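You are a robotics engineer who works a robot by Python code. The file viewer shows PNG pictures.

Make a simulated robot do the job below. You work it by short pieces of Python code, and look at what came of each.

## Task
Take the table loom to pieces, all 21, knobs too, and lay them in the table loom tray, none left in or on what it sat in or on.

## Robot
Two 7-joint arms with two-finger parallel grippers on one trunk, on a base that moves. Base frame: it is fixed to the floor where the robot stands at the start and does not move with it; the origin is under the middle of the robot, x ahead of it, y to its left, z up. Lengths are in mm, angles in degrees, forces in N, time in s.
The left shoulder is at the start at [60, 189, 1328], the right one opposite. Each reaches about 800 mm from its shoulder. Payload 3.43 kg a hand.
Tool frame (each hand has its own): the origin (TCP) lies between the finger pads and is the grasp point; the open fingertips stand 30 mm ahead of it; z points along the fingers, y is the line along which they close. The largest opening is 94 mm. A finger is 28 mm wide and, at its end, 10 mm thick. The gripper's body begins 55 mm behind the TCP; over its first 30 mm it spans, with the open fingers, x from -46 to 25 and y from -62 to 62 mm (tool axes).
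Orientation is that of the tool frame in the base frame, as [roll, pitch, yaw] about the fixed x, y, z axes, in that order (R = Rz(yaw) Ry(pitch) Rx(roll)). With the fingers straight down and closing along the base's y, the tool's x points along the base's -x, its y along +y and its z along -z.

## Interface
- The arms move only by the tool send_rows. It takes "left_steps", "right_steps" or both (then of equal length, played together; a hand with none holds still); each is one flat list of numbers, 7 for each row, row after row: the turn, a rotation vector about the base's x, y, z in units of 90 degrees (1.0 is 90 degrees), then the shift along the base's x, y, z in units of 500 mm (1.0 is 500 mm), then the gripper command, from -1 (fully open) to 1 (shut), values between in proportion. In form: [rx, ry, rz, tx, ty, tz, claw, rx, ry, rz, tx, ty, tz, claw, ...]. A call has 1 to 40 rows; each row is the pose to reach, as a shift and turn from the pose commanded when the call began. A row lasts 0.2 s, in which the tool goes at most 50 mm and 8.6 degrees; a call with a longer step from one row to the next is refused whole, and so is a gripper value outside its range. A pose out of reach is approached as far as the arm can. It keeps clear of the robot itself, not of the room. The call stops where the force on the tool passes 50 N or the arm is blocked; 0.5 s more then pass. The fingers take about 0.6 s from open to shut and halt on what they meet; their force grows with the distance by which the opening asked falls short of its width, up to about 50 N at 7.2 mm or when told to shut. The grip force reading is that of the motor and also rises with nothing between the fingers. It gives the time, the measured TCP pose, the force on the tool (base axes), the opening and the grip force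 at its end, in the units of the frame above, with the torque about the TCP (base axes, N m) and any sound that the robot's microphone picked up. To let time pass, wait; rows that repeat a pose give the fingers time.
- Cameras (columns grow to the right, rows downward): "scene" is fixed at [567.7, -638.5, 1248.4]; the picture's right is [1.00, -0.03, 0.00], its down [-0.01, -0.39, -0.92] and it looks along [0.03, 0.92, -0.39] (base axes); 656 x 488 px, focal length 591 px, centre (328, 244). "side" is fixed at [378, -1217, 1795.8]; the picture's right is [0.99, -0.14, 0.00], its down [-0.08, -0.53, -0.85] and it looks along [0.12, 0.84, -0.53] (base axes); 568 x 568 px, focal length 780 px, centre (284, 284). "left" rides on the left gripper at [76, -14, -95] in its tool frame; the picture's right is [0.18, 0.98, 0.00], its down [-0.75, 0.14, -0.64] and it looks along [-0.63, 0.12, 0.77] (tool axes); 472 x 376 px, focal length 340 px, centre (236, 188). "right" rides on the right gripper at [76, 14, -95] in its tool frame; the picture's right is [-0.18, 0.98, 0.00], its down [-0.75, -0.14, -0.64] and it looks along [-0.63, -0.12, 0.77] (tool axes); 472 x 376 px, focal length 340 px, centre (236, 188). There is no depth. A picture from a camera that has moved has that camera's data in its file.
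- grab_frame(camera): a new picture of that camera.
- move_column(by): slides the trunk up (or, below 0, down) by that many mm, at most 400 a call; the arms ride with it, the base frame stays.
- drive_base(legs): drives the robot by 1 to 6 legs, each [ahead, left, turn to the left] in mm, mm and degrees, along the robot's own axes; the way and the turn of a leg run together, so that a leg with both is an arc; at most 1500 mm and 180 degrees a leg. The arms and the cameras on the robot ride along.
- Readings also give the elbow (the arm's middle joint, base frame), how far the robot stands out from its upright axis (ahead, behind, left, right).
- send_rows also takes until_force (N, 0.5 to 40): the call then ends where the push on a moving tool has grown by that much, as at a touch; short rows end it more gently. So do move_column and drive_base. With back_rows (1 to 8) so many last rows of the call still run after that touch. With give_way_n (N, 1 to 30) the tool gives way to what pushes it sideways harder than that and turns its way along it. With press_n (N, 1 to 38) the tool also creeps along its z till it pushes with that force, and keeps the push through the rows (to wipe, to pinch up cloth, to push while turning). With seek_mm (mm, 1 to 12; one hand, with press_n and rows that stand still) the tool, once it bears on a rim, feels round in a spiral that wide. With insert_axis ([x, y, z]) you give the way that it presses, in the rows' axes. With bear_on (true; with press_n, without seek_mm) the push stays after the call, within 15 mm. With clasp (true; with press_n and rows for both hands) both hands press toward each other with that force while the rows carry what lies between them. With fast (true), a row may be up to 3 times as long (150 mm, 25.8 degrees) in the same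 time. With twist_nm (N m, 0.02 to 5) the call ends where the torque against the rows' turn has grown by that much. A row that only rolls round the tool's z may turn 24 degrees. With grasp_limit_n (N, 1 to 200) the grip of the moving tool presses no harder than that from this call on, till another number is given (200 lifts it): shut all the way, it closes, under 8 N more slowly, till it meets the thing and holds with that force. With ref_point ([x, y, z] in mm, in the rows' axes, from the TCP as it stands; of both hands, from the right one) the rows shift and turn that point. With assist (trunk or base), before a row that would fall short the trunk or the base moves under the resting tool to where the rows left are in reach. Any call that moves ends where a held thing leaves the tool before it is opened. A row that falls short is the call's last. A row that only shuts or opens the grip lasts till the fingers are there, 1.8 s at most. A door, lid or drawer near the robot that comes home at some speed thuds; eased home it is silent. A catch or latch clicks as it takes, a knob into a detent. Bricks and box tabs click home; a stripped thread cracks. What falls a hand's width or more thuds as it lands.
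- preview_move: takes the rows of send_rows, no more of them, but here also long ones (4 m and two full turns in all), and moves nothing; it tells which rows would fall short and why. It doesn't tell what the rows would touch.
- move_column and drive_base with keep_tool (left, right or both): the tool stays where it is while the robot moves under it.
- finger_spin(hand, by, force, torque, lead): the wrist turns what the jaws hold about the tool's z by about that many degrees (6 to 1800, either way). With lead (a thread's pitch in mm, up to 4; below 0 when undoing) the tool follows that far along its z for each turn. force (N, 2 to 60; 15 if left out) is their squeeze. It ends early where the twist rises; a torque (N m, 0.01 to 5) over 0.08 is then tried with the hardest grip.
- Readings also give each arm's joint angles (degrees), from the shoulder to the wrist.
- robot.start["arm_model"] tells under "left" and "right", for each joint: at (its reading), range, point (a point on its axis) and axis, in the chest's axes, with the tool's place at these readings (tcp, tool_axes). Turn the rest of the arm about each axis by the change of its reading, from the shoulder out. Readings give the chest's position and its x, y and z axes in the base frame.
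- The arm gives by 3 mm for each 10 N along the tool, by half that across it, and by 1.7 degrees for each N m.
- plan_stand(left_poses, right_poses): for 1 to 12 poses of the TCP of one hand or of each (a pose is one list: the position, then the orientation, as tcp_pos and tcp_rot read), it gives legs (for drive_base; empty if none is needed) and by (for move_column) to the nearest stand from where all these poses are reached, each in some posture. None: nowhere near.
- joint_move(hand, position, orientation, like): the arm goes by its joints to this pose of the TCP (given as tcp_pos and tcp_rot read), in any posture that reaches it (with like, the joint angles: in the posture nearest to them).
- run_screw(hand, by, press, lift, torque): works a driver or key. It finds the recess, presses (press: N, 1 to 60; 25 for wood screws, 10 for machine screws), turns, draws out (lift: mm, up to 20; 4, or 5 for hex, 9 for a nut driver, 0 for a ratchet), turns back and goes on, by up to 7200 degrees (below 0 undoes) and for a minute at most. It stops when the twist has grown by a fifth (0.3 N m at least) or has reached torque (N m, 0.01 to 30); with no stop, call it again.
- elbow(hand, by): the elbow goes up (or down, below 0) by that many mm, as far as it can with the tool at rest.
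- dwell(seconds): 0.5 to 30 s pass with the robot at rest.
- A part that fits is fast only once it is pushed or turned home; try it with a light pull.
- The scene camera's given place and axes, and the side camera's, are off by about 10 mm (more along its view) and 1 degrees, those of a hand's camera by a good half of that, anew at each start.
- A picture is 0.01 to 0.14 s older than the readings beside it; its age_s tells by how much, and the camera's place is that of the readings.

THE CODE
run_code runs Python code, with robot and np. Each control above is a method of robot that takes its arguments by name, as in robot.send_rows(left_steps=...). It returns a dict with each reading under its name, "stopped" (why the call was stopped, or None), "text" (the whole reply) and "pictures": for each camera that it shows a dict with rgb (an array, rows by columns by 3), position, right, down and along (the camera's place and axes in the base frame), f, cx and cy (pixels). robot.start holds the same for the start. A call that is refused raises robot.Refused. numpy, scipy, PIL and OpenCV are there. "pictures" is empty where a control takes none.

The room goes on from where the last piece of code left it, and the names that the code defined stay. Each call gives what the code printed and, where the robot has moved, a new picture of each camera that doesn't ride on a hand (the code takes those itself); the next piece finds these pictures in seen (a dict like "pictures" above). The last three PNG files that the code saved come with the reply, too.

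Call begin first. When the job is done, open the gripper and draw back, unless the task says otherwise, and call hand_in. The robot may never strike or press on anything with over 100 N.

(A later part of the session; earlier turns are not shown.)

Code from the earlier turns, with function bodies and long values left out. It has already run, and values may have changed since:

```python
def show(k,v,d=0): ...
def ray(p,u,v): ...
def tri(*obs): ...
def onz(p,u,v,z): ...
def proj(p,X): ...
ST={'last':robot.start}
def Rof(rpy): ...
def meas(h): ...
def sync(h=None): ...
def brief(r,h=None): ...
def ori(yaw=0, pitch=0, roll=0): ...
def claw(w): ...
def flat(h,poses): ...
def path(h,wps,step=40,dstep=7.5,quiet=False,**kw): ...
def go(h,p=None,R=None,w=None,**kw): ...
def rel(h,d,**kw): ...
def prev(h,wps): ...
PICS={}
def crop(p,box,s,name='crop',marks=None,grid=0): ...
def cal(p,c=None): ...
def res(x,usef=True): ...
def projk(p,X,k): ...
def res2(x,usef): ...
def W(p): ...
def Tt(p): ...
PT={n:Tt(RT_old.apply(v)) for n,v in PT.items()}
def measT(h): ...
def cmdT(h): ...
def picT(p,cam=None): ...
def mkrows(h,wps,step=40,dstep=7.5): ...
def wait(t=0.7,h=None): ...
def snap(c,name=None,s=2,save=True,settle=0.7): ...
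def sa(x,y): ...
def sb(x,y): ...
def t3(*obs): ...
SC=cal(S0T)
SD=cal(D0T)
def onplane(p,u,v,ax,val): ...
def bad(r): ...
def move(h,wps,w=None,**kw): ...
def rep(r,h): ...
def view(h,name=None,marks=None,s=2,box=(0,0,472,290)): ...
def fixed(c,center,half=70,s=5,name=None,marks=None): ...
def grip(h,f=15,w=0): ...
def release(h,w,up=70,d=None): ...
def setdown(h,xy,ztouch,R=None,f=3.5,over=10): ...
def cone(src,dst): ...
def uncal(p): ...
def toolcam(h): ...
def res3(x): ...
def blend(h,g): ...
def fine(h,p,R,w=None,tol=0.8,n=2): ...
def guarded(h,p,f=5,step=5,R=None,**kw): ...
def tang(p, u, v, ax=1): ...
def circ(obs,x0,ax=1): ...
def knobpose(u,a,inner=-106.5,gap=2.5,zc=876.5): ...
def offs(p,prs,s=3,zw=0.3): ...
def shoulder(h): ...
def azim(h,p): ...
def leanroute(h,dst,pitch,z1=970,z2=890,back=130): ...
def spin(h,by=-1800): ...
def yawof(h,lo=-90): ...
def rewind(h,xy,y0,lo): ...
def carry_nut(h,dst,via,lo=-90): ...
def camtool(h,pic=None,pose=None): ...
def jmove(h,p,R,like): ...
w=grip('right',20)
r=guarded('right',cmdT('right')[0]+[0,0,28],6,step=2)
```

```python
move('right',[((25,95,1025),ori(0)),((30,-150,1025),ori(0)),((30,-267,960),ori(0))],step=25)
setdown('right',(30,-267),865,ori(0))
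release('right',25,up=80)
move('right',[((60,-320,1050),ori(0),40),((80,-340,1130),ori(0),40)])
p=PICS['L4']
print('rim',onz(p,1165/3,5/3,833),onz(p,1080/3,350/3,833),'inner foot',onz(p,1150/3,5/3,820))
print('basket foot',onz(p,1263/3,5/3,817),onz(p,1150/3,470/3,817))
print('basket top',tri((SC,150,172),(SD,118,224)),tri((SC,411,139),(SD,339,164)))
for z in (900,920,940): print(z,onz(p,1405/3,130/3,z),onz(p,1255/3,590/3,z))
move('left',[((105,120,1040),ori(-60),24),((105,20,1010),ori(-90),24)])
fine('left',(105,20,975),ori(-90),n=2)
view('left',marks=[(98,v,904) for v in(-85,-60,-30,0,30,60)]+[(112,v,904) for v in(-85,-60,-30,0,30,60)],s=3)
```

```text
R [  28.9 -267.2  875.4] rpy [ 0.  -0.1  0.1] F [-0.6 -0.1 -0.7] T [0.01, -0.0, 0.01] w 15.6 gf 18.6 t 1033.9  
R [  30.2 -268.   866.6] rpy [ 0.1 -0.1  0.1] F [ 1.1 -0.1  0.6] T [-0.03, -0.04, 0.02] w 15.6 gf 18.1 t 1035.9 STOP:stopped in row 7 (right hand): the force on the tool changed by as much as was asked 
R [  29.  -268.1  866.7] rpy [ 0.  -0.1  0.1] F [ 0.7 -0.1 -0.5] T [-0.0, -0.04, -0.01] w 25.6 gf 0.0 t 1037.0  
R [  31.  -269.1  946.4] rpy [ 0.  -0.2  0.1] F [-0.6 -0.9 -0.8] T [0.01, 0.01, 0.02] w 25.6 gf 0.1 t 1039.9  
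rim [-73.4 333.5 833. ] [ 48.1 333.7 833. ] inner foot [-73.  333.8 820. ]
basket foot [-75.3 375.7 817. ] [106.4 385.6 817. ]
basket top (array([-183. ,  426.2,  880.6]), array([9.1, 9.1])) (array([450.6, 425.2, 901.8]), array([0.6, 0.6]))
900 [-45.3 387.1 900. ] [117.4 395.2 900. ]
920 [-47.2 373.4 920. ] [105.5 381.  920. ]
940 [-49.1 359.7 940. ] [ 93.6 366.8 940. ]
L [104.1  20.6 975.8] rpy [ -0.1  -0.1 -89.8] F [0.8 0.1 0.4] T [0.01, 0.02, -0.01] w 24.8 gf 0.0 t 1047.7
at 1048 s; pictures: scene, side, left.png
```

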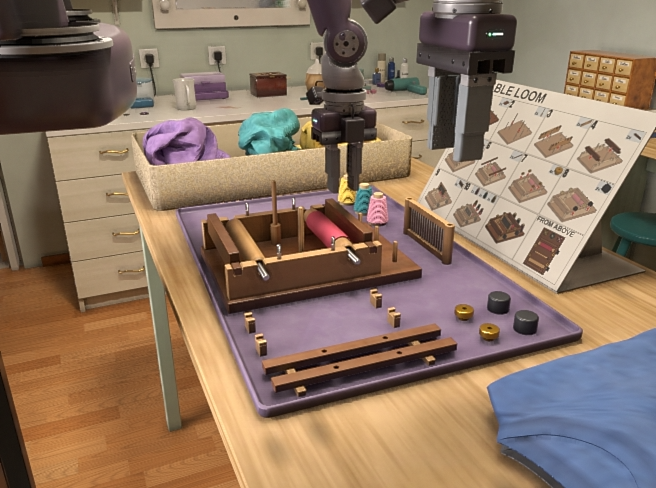

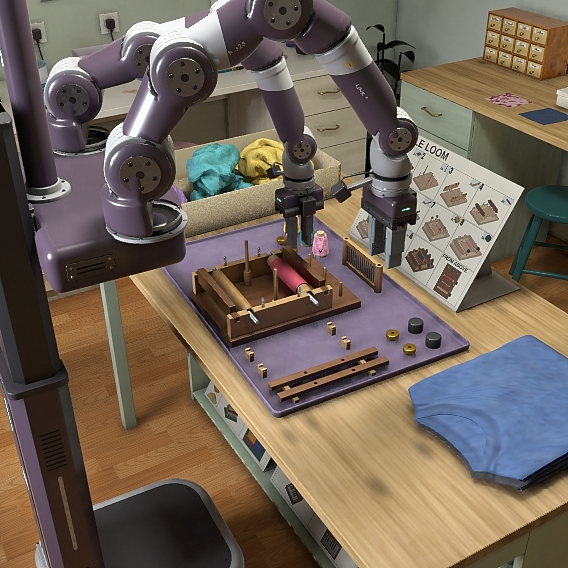

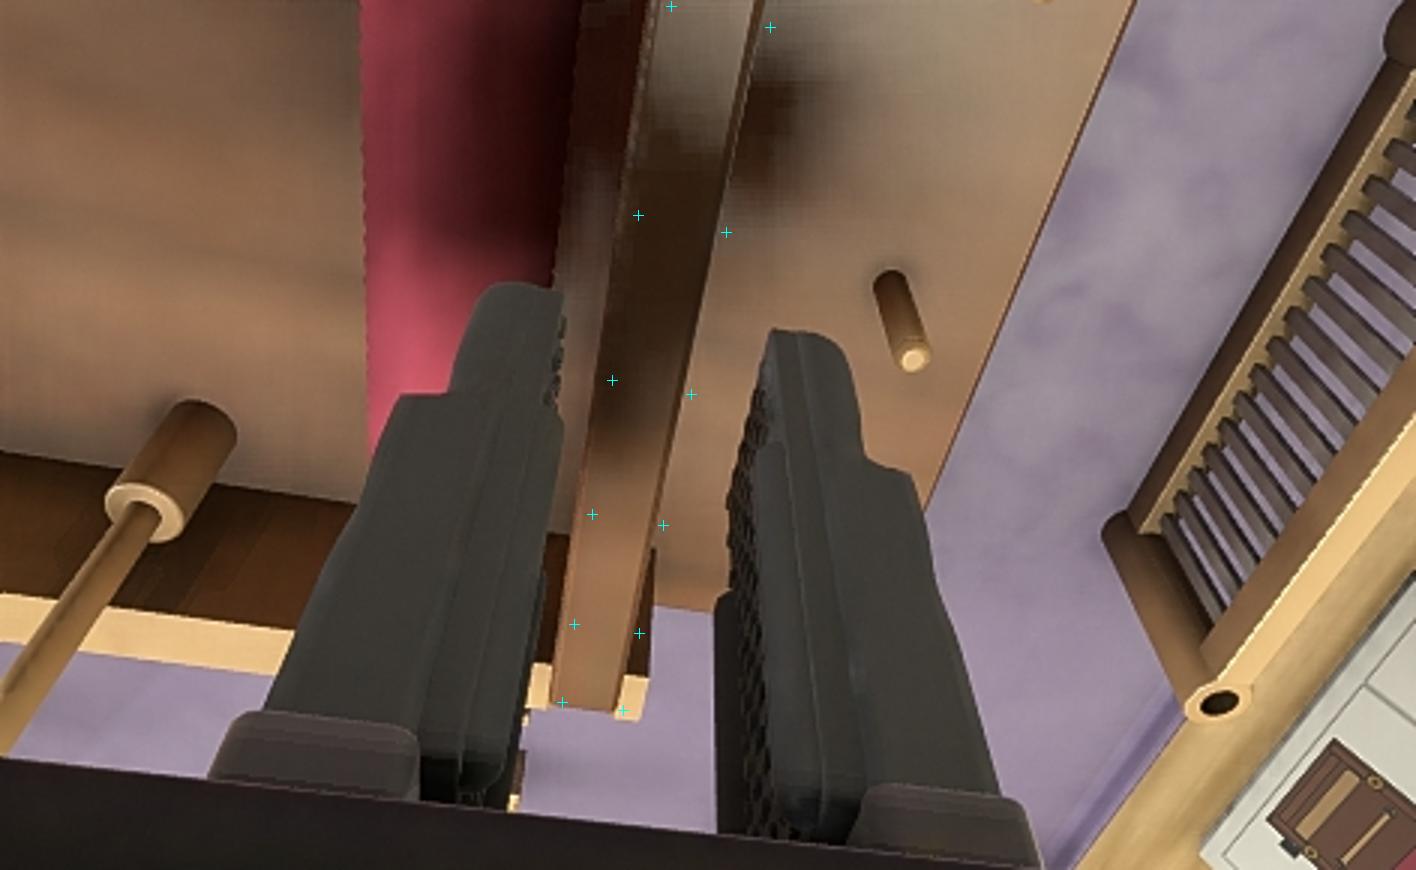

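```python
move('left',[((104.6,0,960),ori(-90),24)],step=15)
fine('left',(104.6,0,950),ori(-90),n=2)
r=guarded('left',(104.6,0,926),4,step=3);assert not bad(r)
w=grip('left',25);assert 12<w<17
r=guarded('left',cmdT('left')[0]+[0,0,48],7,step=2)
wait(0.5,'left')
fixed('scene',(100,0,900),half=100,s=4);fixed('side',(100,0,900),half=80,s=5)
```

```text
L [105.5  -0.1 950.1] rpy [ -0.2   0.3 -89.7] F [ 0.1 -0.6  0.3] T [0.0, 0.0, -0.02] w 24.8 gf 0.0 t 1051.9  
L [104.3   0.1 925.6] rpy [ -0.1   0.3 -89.7] F [0.9 0.2 0.7] T [-0.02, -0.02, -0.01] w 24.7 gf 0.2 t 1054.7 STOP:stopped in row 9 (left hand): the force on the tool changed by as much as was asked 
Traceback (most recent call last):
  File "code74", line 4, in <module>
    r=guarded('left',(104.6,0,926),4,step=3);assert not bad(r)
                                                    ^^^^^^^^^^
AssertionError
at 1055 s; pictures: scene, side
```

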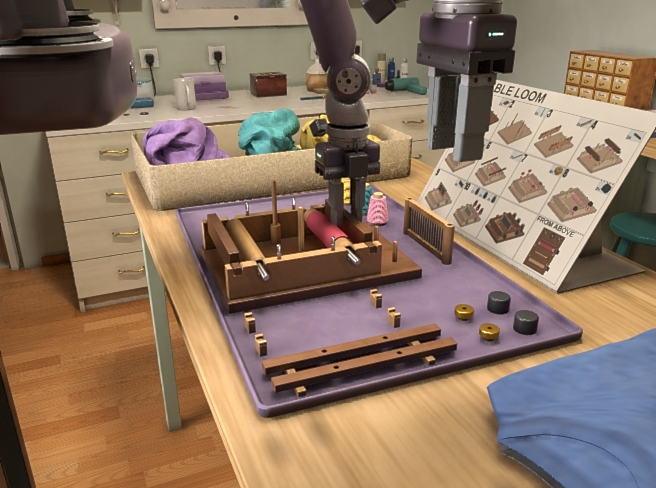

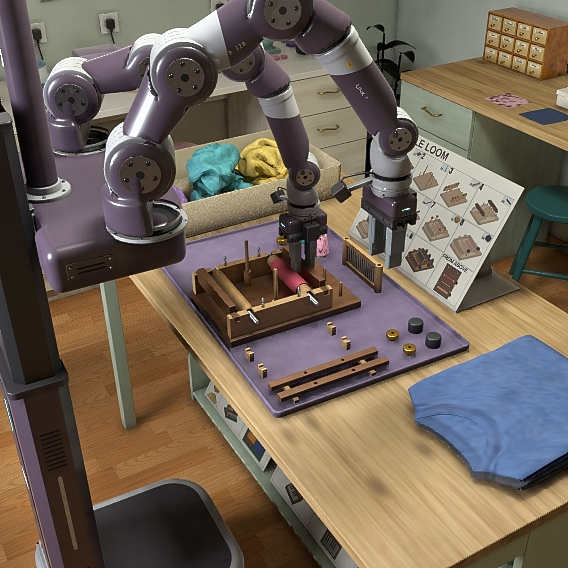

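```python
go('left',(104.6,0,927.5),ori(-90),quiet=True)
w=grip('left',25);assert 12<w<17
r=guarded('left',cmdT('left')[0]+[0,0,48],7,step=2)
wait(0.5,'left')
fixed('scene',(100,0,900),half=100,s=4);fixed('side',(100,0,900),half=80,s=5)
```

```text
L [103.7   0.7 927.3] rpy [ -0.1   0.1 -89.8] F [ 0.9 -1.8  2.3] T [-0.02, -0.06, 0.01] w 15.2 gf 22.0 t 1056.5  
L [103.6   0.1 975.9] rpy [ -0.2   0.1 -89.8] F [-0.3 -0.6 -1.5] T [-0.0, 0.02, 0.01] w 15.2 gf 22.3 t 1061.7  
L [103.6  -0.  975.8] rpy [ -0.2   0.1 -89.8] F [ 0.6  0.5 -1.4] T [-0.01, 0.0, 0.0] w 15.2 gf 21.7 t 1062.2
at 1062 s; pictures: scene, side, scene.png, side.png
```

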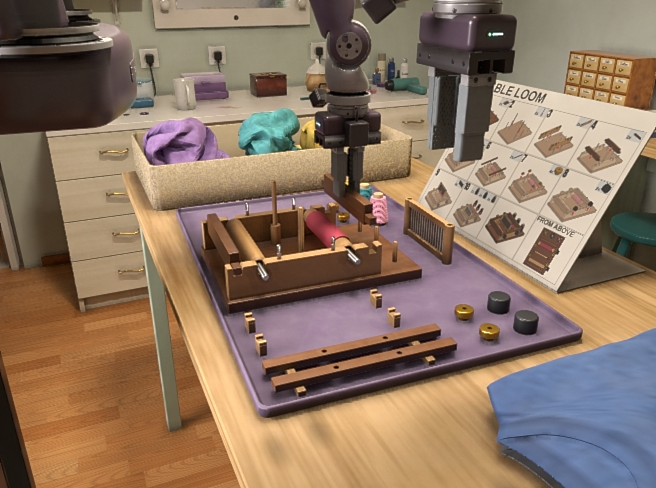

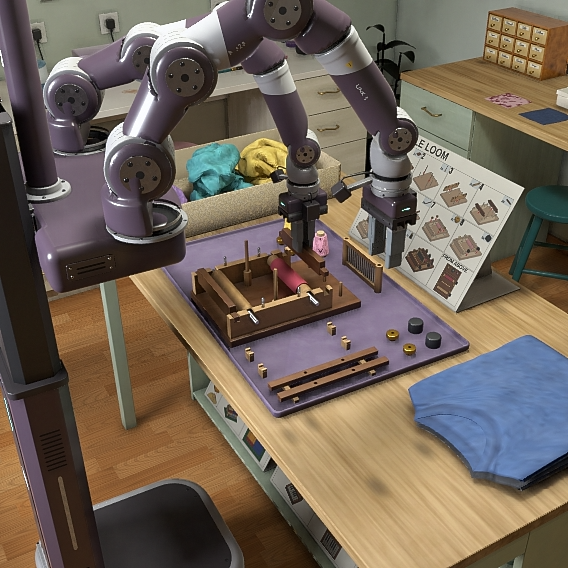

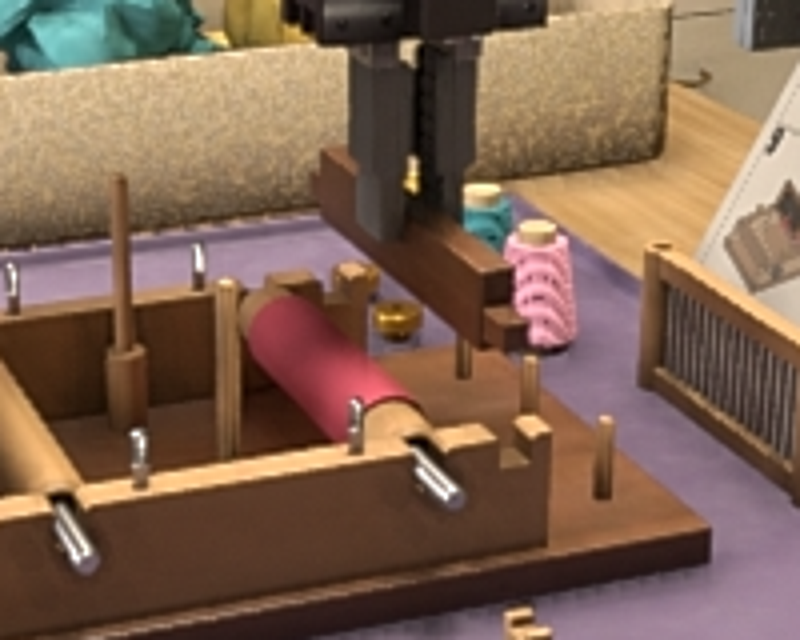

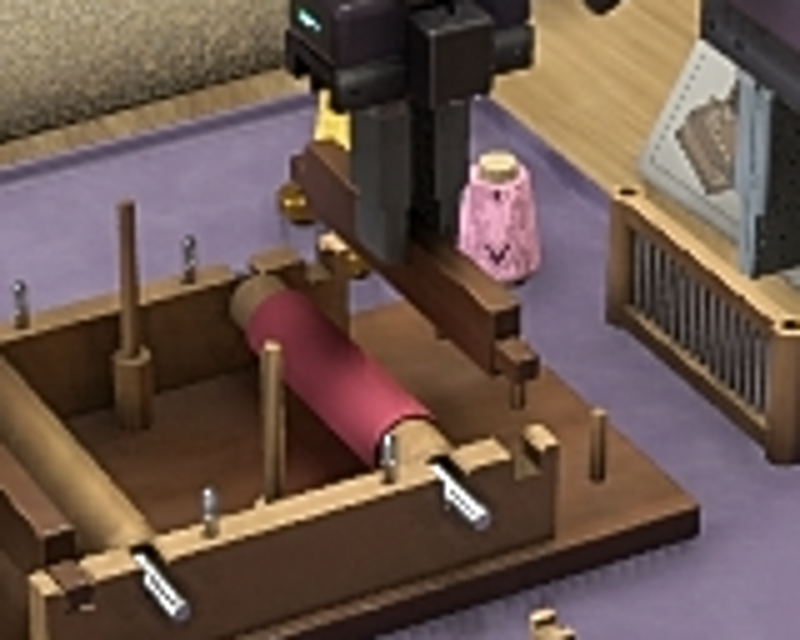

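```python
move('left',[((104.6,0,1035),ori(-90)),((100,200,1035),ori(-45)),((70,298,1010),ori(0)),((15,298,960),ori(0))],step=25)
print(ST['last']['left_joint angles'])
setdown('left',(15,298),873,ori(0))
release('left',26,up=90)
print(ST['last']['left_joint angles'])
view('left')
```

```text
[22.8, 55.5, 12.2, 109.7, -2.9, 2.2, -20.4]
L [ 13.7 296.3 884.3] rpy [0.1 0.2 0.1] F [ 1.  -0.4 -1. ] T [-0.05, -0.02, 0.0] w 15.2 gf 21.8 t 1069.8  
L [ 17.  296.  875.9] rpy [0.1 0.2 0.1] F [-1.3 -0.1 -0.2] T [0.01, -0.03, 0.0] w 15.2 gf 21.9 t 1071.5 STOP:stopped in row 6 (left hand): the force on the tool changed by as much as was asked 
L [ 17.6 297.  877.8] rpy [0.1 0.2 0.1] F [ 0.7 -0.2 -0.1] T [0.02, -0.01, 0.02] w 26.5 gf 0.0 t 1072.7  
L [ 16.1 297.9 965.5] rpy [0.1 0.2 0.1] F [ 0.4  0.4 -0.2] T [0.01, -0.03, 0.02] w 26.5 gf 0.1 t 1075.5  
[22.4, 56.5, 9.2, 111.2, -0.1, 3.1, -22.3]
at 1076 s; pictures: scene, side, left.png
```

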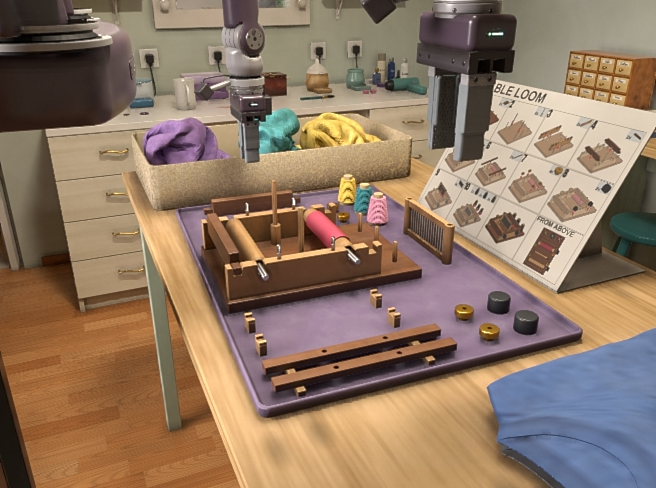

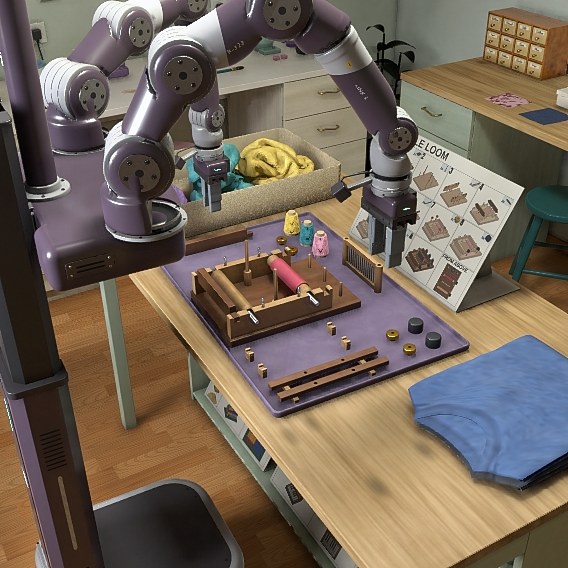

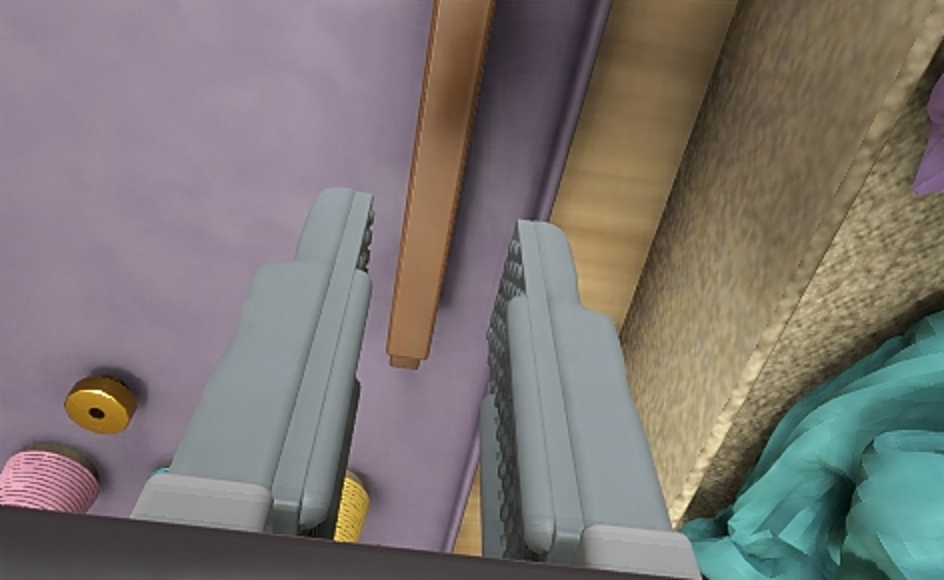

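```python
move('left',[((60,250,1020),ori(0),24),((70,170,1030),ori(-90),24),((-60,130,1030),ori(-90),24),((-105,60,1020),ori(-90),24),((-105,0,990),ori(-90),24)],step=30)
fine('left',(-105.2,0,955),ori(-90),n=2);print(ST['last']['left_joint angles'])
view('left',marks=[(-98,v,904) for v in(-85,-60,-30,0,30,60)]+[(-112,v,904) for v in(-85,-60,-30,0,30,60)])
```

```text
L [-104.7   -1.   954.4] rpy [  0.2   0.1 -89.8] F [ 0.4  0.6 -0.8] T [0.03, 0.01, -0.01] w 23.9 gf 0.1 t 1085.3  
[-40.6, 50.0, 23.5, 119.8, 0.7, -13.5, -50.1]
at 1086 s; pictures: scene, side, left.png
```

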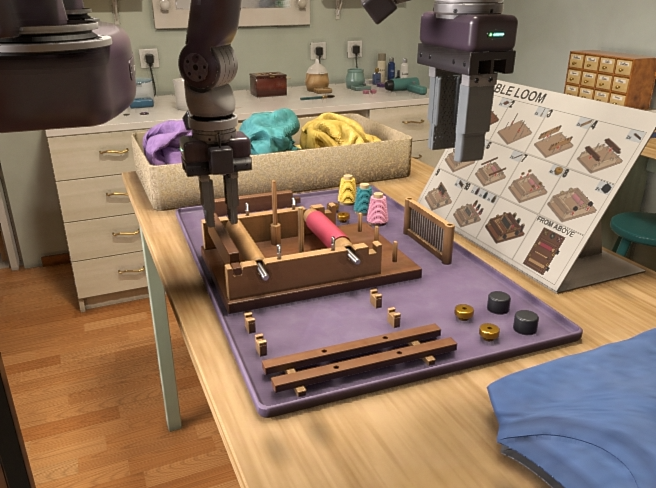

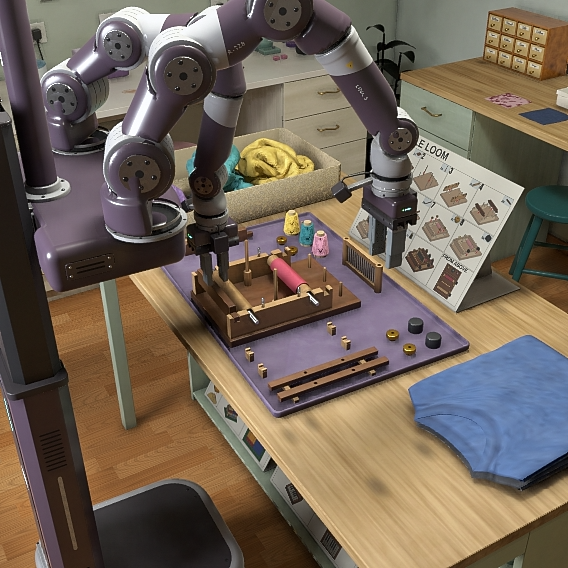

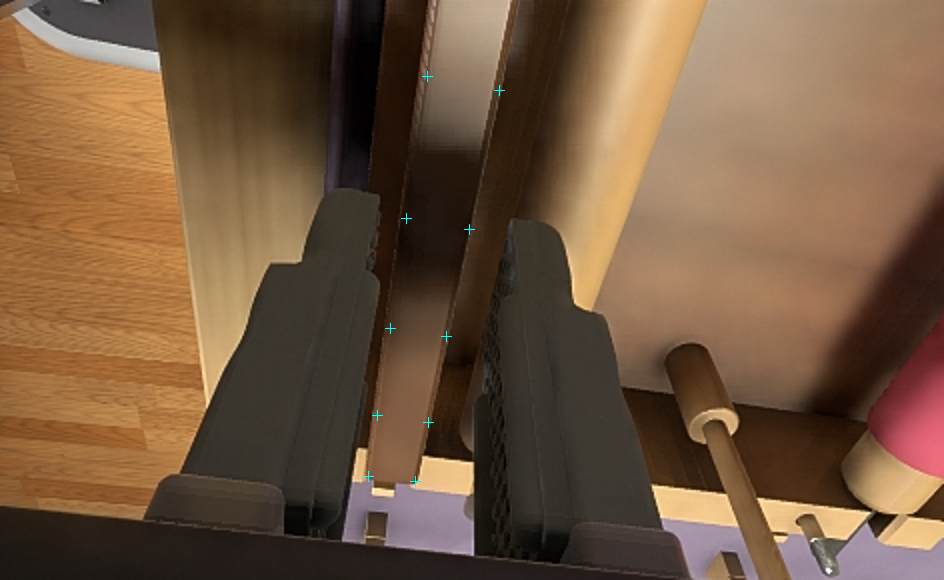

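```python
r=guarded('left',(-105.2,0,927),4,step=3);assert not bad(r)
w=grip('left',25);assert 12<w<17
r=guarded('left',cmdT('left')[0]+[0,0,48],7,step=2);assert not bad(r) and r['left_gripper_width']>12
wps=[((-105,0,1035),ori(-90)),((-50,140,1035),ori(-90)),((70,200,1035),ori(-90)),((70,250,1020),ori(0)),((15,252,970),ori(0))]
prev('left',wps)
move('left',wps,step=25)
print(ST['last']['left_joint angles'])
setdown('left',(15,252),876,ori(0))
release('left',26,up=90)
view('left')
```

```text
L [-104.2    0.9  926.5] rpy [  0.1   0.1 -89.9] F [-0.3  0.5  0.2] T [0.01, 0.01, 0.01] w 23.9 gf 0.0 t 1088.2  
L [-104.5    0.5  927. ] rpy [ -0.1   0.2 -89.8] F [-1.4 -0.6  2.6] T [-0.05, 0.06, 0.01] w 15.4 gf 22.6 t 1089.5  
L [-104.5    0.3  974.6] rpy [ -0.    0.3 -89.8] F [ 0.4  0.4 -0.9] T [-0.02, -0.02, -0.01] w 15.3 gf 22.7 t 1094.8  
every row is in reach
[15.1, 48.1, 21.5, 108.0, -0.4, 2.2, -14.8]
L [ 13.5 252.  885.8] rpy [-0.  -0.1  0.3] F [ 0.   0.3 -0.2] T [0.02, 0.03, 0.01] w 15.3 gf 23.2 t 1106.4  
L [ 14.9 252.9 876.2] rpy [-0.   0.   0.3] F [ 0.1 -0.3  0.3] T [-0.02, 0.04, 0.03] w 15.3 gf 22.4 t 1108.3 STOP:stopped in row 7 (left hand): the force on the tool changed by as much as was asked 
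L [ 14.9 253.2 876.5] rpy [-0.   0.   0.3] F [0.7 0.4 0.2] T [-0.02, -0.02, 0.01] w 26.1 gf 0.1 t 1109.4  
L [ 14.2 252.1 965.4] rpy [ 0.1 -0.2  0.5] F [0.1 0.5 0.2] T [-0.0, -0.01, -0.04] w 26.1 gf 0.0 t 1112.3
at 1113 s; pictures: scene, side, left.png
```

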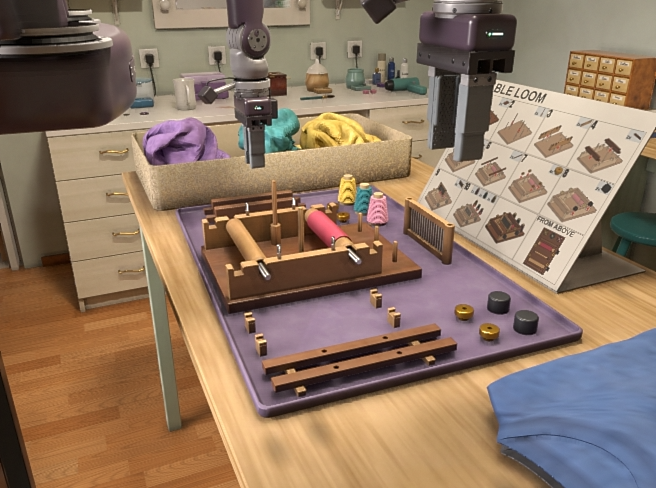

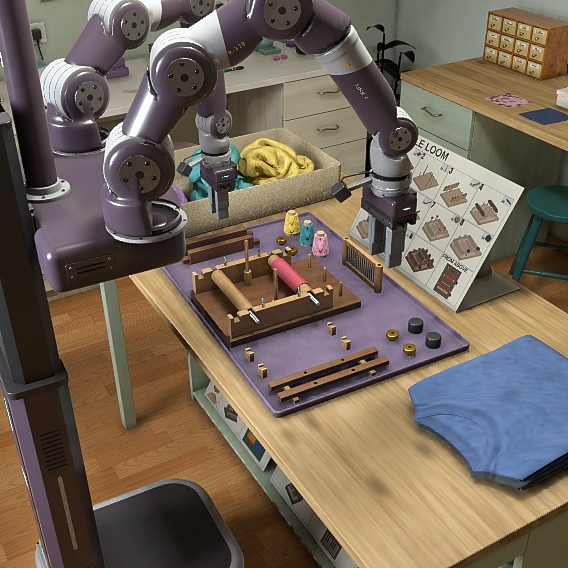

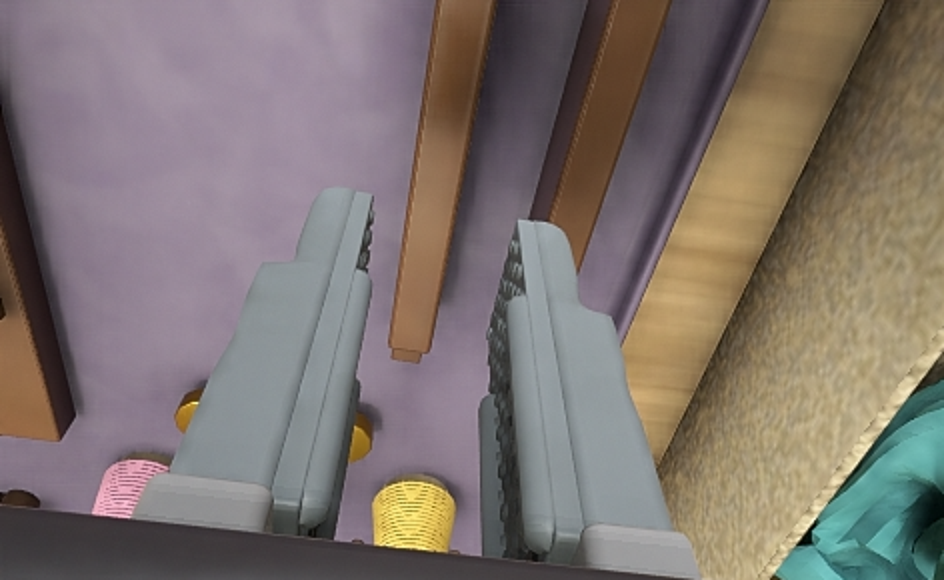

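```python
move('left',[((60,270,1020),ori(0),40),((80,290,1090),ori(0),40)])
move('right',[((80,-220,1020),ori(0),70),((75,-187,930),ori(0,0),70)],step=30)
fine('right',(75,-187,925),ori(0),n=2)
C1=view('right','a',marks=[PT['cF1'],PT['cF2']],s=3);C1t=camtool('right')
move('right',[((0,-187,960),ori(0),70),((-110,-187,930),ori(0,0),70)],step=25)
fine('right',(-112,-187,925),ori(0),n=2);print(ST['last']['right_joint angles'])
C2=view('right','b',marks=[PT['cN1'],PT['cN2']],s=3);C2t=camtool('right')
```

```text
R [  75.  -184.8  924.2] rpy [-0.1  0.1 -0. ] F [-0.4 -1.4 -0.2] T [0.02, 0.03, -0.02] w 70.4 gf 0.0 t 1119.2  
R [-112.2 -186.7  924.5] rpy [ 0.2  0.4 -0. ] F [0.1 0.2 0.7] T [0.01, -0.01, -0.02] w 70.4 gf 0.1 t 1126.2  
[-6.8, 63.2, 19.7, 129.3, -0.6, -32.1, 7.4]
at 1127 s; pictures: scene, side, a.png, b.png
```

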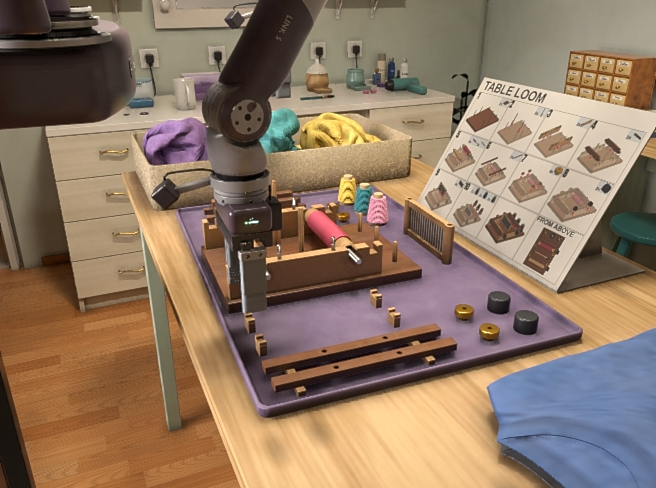

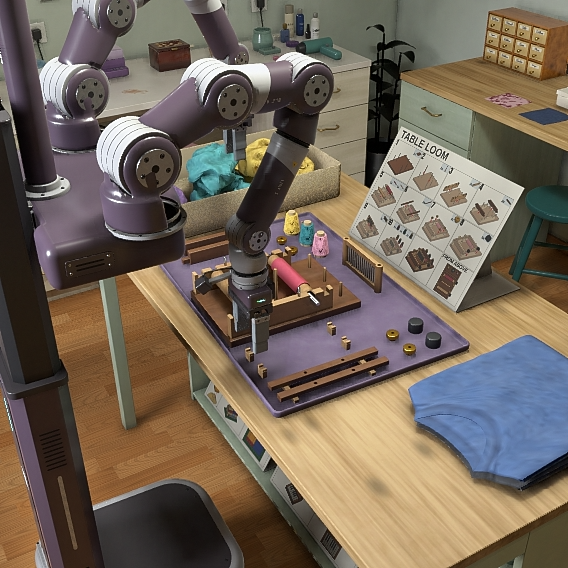

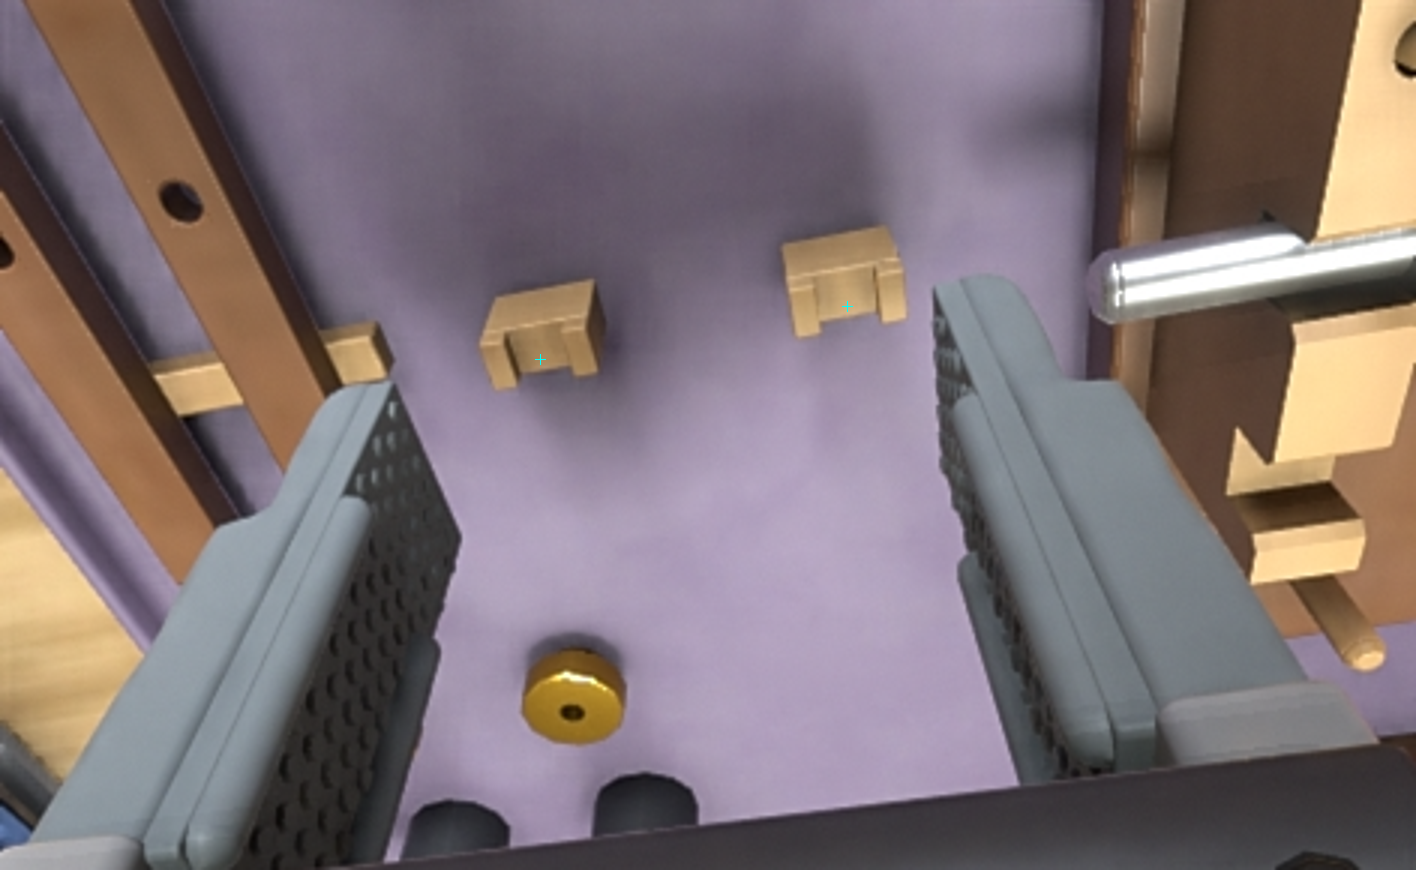

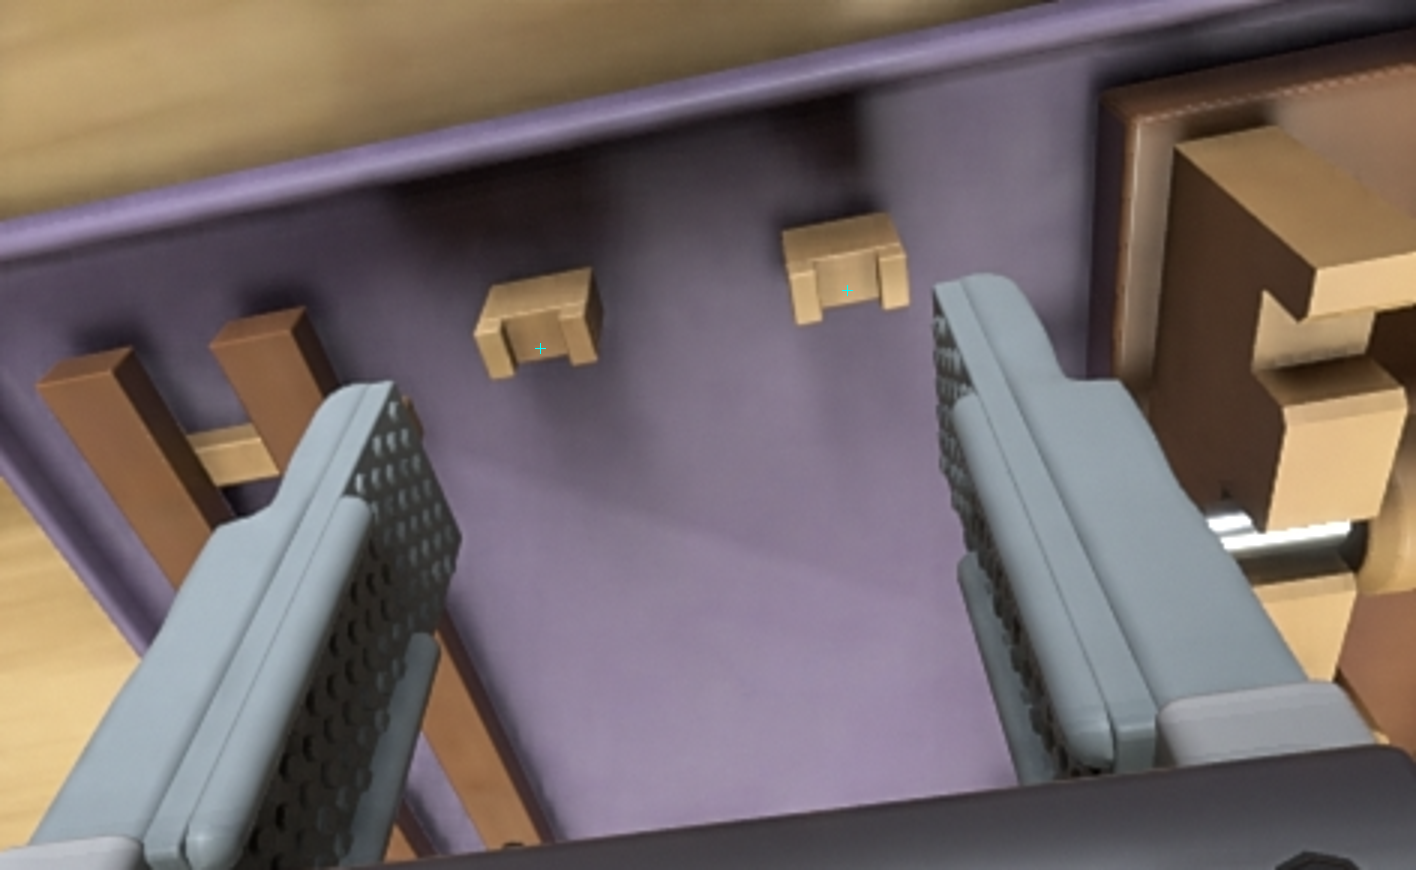

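```python
move('right',[((-60,-200,1000),ori(0),48),((70,-190,1030),ori(0),48),((70,-120,1040),ori(-90),48),((70,0,1020),ori(-90),48)],step=30)
fine('right',(70,0,965),ori(-90),n=2);print(ST['last']['right_joint angles'])
view('right',marks=[(70,v,893) for v in(-60,-30,0,30,60)]+[(70,-122,877),(70,-85,890)],s=3)
```

```text
R [ 69.4  -0.  965.2] rpy [  0.2  -0.1 -89.9] F [ 0.2 -1.3  0.3] T [0.01, 0.01, -0.01] w 47.8 gf 0.1 t 1135.8  
[-29.8, 64.5, 3.2, 93.6, -0.6, 18.4, 120.4]
at 1136 s; pictures: scene, side, right.png
```

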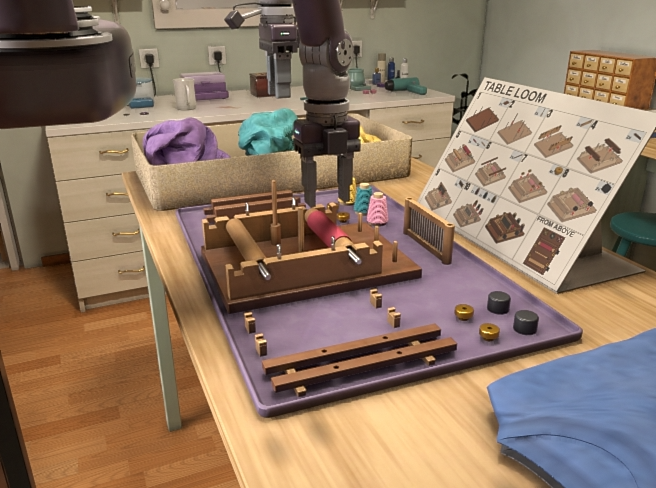

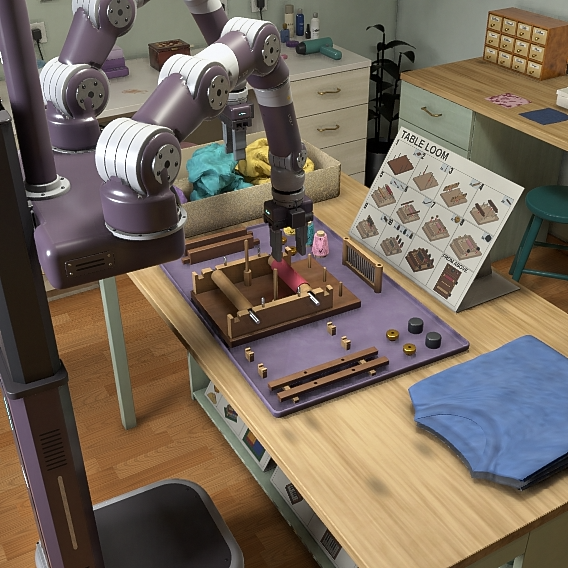

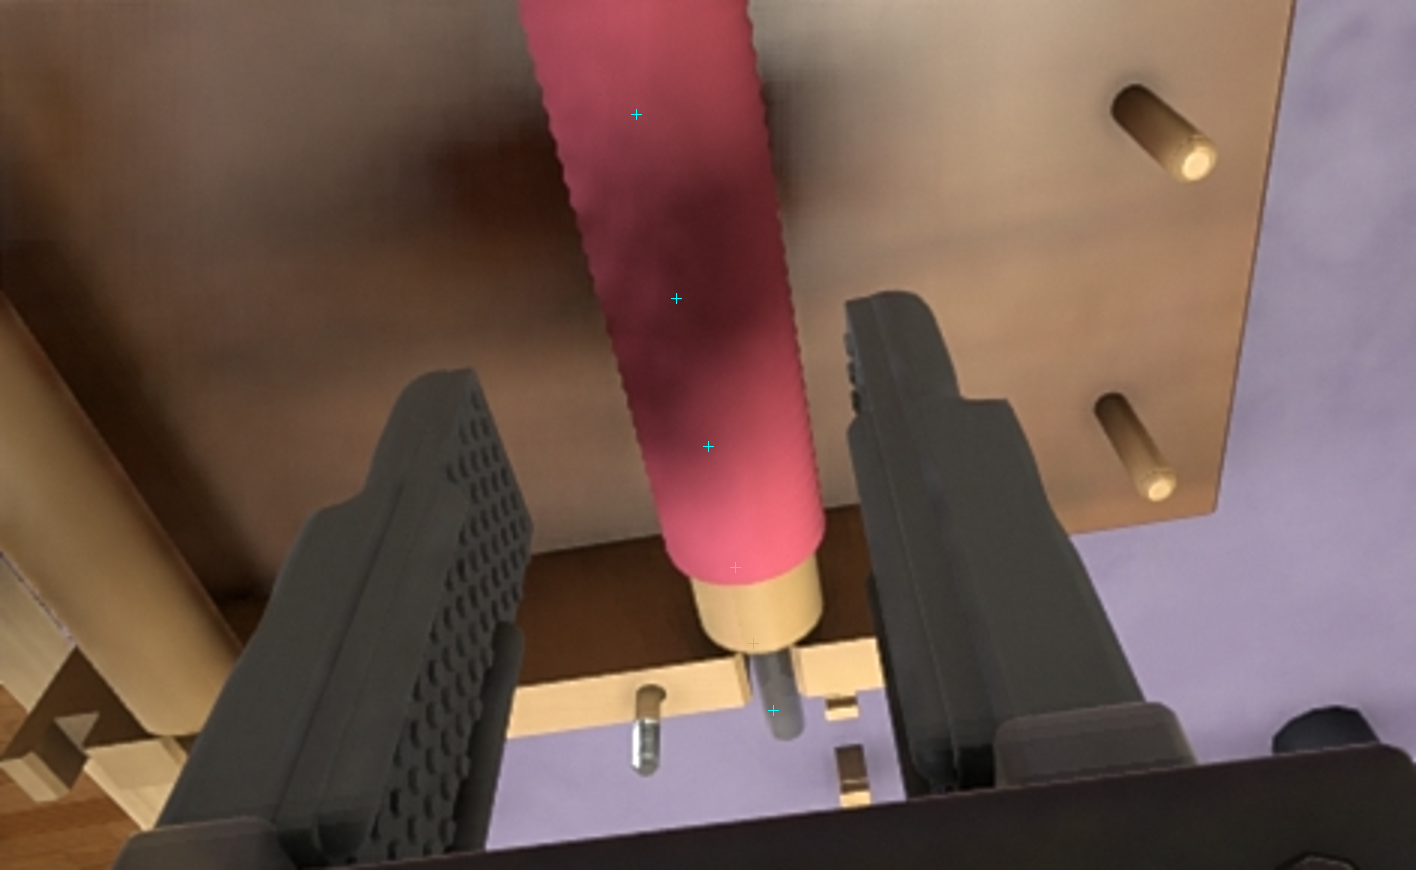

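```python
r=guarded('right',(70.4,0,925),4,step=4);assert not bad(r)
fine('right',(70.4,0,920),ori(-90),n=2)
r=guarded('right',(70.4,0,903),4,step=3);assert not bad(r)
w=grip('right',30);print(cmdT('right')[0])
r=guarded('right',cmdT('right')[0]+[0,0,40],7,step=2)
wait(0.5,'right')
view('right');fixed('scene',(70,0,900),half=100,s=4)
```

```text
R [ 69.   -0.9 925.3] rpy [  0.2  -0.1 -89.9] F [-0.4 -0.6 -0.1] T [0.0, 0.01, -0.02] w 47.8 gf 0.0 t 1138.9  
R [ 70.7   0.4 919.8] rpy [ -0.4  -0.  -90. ] F [0.5 1.3 0.5] T [-0.01, -0.02, -0.01] w 47.8 gf 0.0 t 1141.6  
R [ 71.2   0.5 900.9] rpy [ -0.4  -0.  -90. ] F [-0.4 -0.3  0. ] T [-0.01, -0.02, 0.0] w 47.8 gf 0.1 t 1143.2  
R [ 70.8   0.1 901.2] rpy [  0.2   0.2 -89.9] F [ 0.1  0.2 -0.7] T [0.09, -0.03, 0.02] w 33.0 gf 30.3 t 1144.9  
[ 70.4   0.  903. ]
R [ 70.8   0.6 942.6] rpy [  0.2   0.1 -89.9] F [-0.9 -0.  -2. ] T [0.0, 0.03, 0.02] w 33.0 gf 29.9 t 1149.2  
R [ 70.7   0.5 942.3] rpy [  0.1   0.1 -89.9] F [-0.7 -0.1 -0.8] T [-0.02, -0.0, -0.01] w 33.0 gf 29.8 t 1149.7
at 1150 s; pictures: scene, side, right.png, scene.png
```

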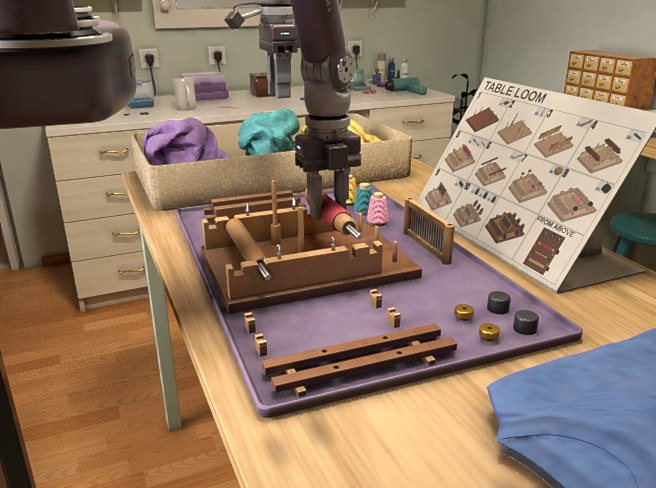

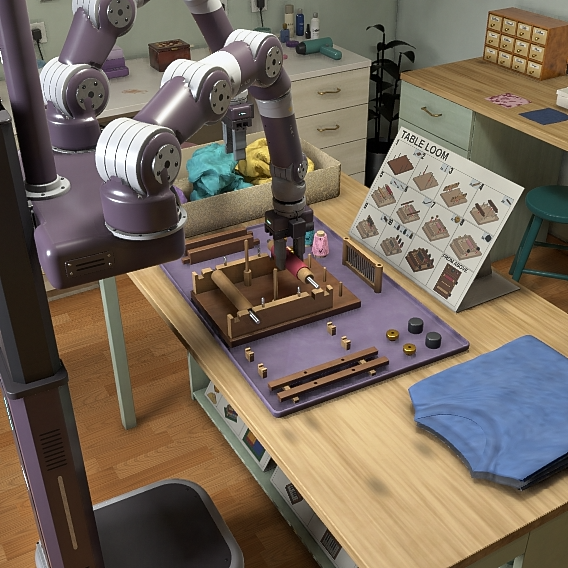

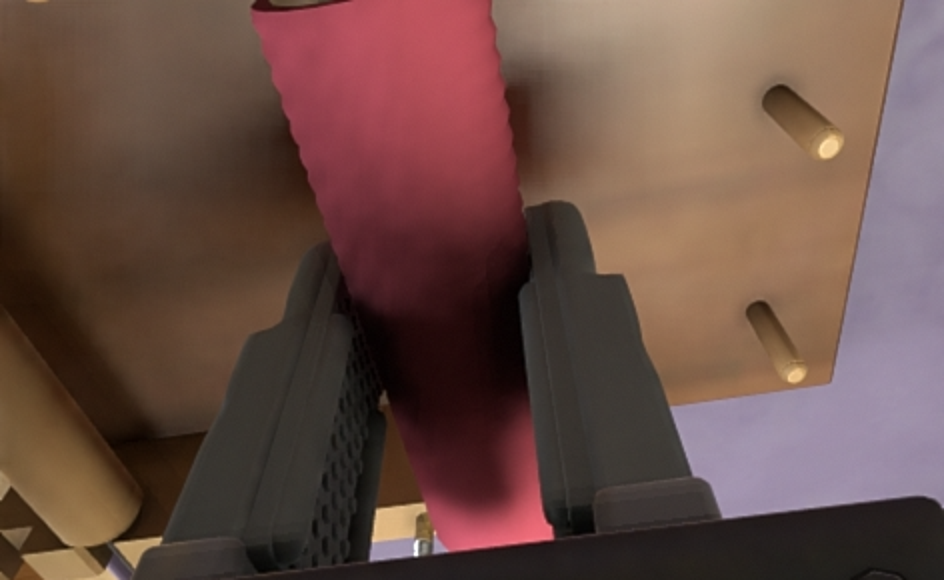

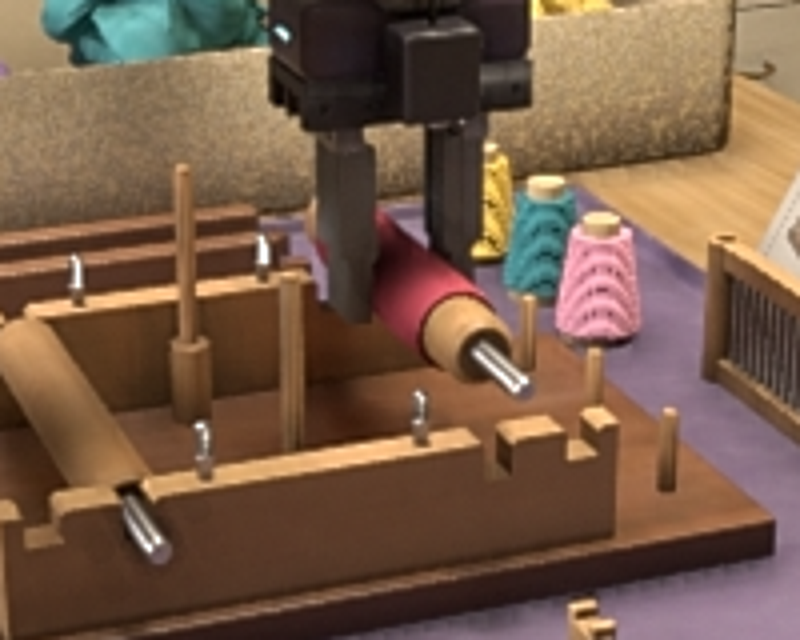

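```python
move('right',[((70.4,0,1030),ori(-90)),((80,-170,1030),ori(-90)),((70,-215,1020),ori(0)),((-8.5,-215.3,980),ori(0)),((-8.5,-215.3,890),ori(0))],step=25)
fine('right',(-8.5,-215.3,877),ori(0),n=3);print(ST['last']['right_joint angles'])
fixed('scene',(-8.5,-215,845),half=100,s=6);fixed('side',(-8.5,-215,845),half=70,s=8)
```

```text
R [  -8.1 -215.4  877.3] rpy [-0.   0.  -0.1] F [ 1.4 -0.2 -1.1] T [0.02, 0.0, 0.0] w 33.0 gf 29.9 t 1161.2  
[1.0, 70.4, 14.9, 106.5, -0.1, -11.9, -0.7]
at 1161 s; pictures: scene, side, scene.png, side.png
```

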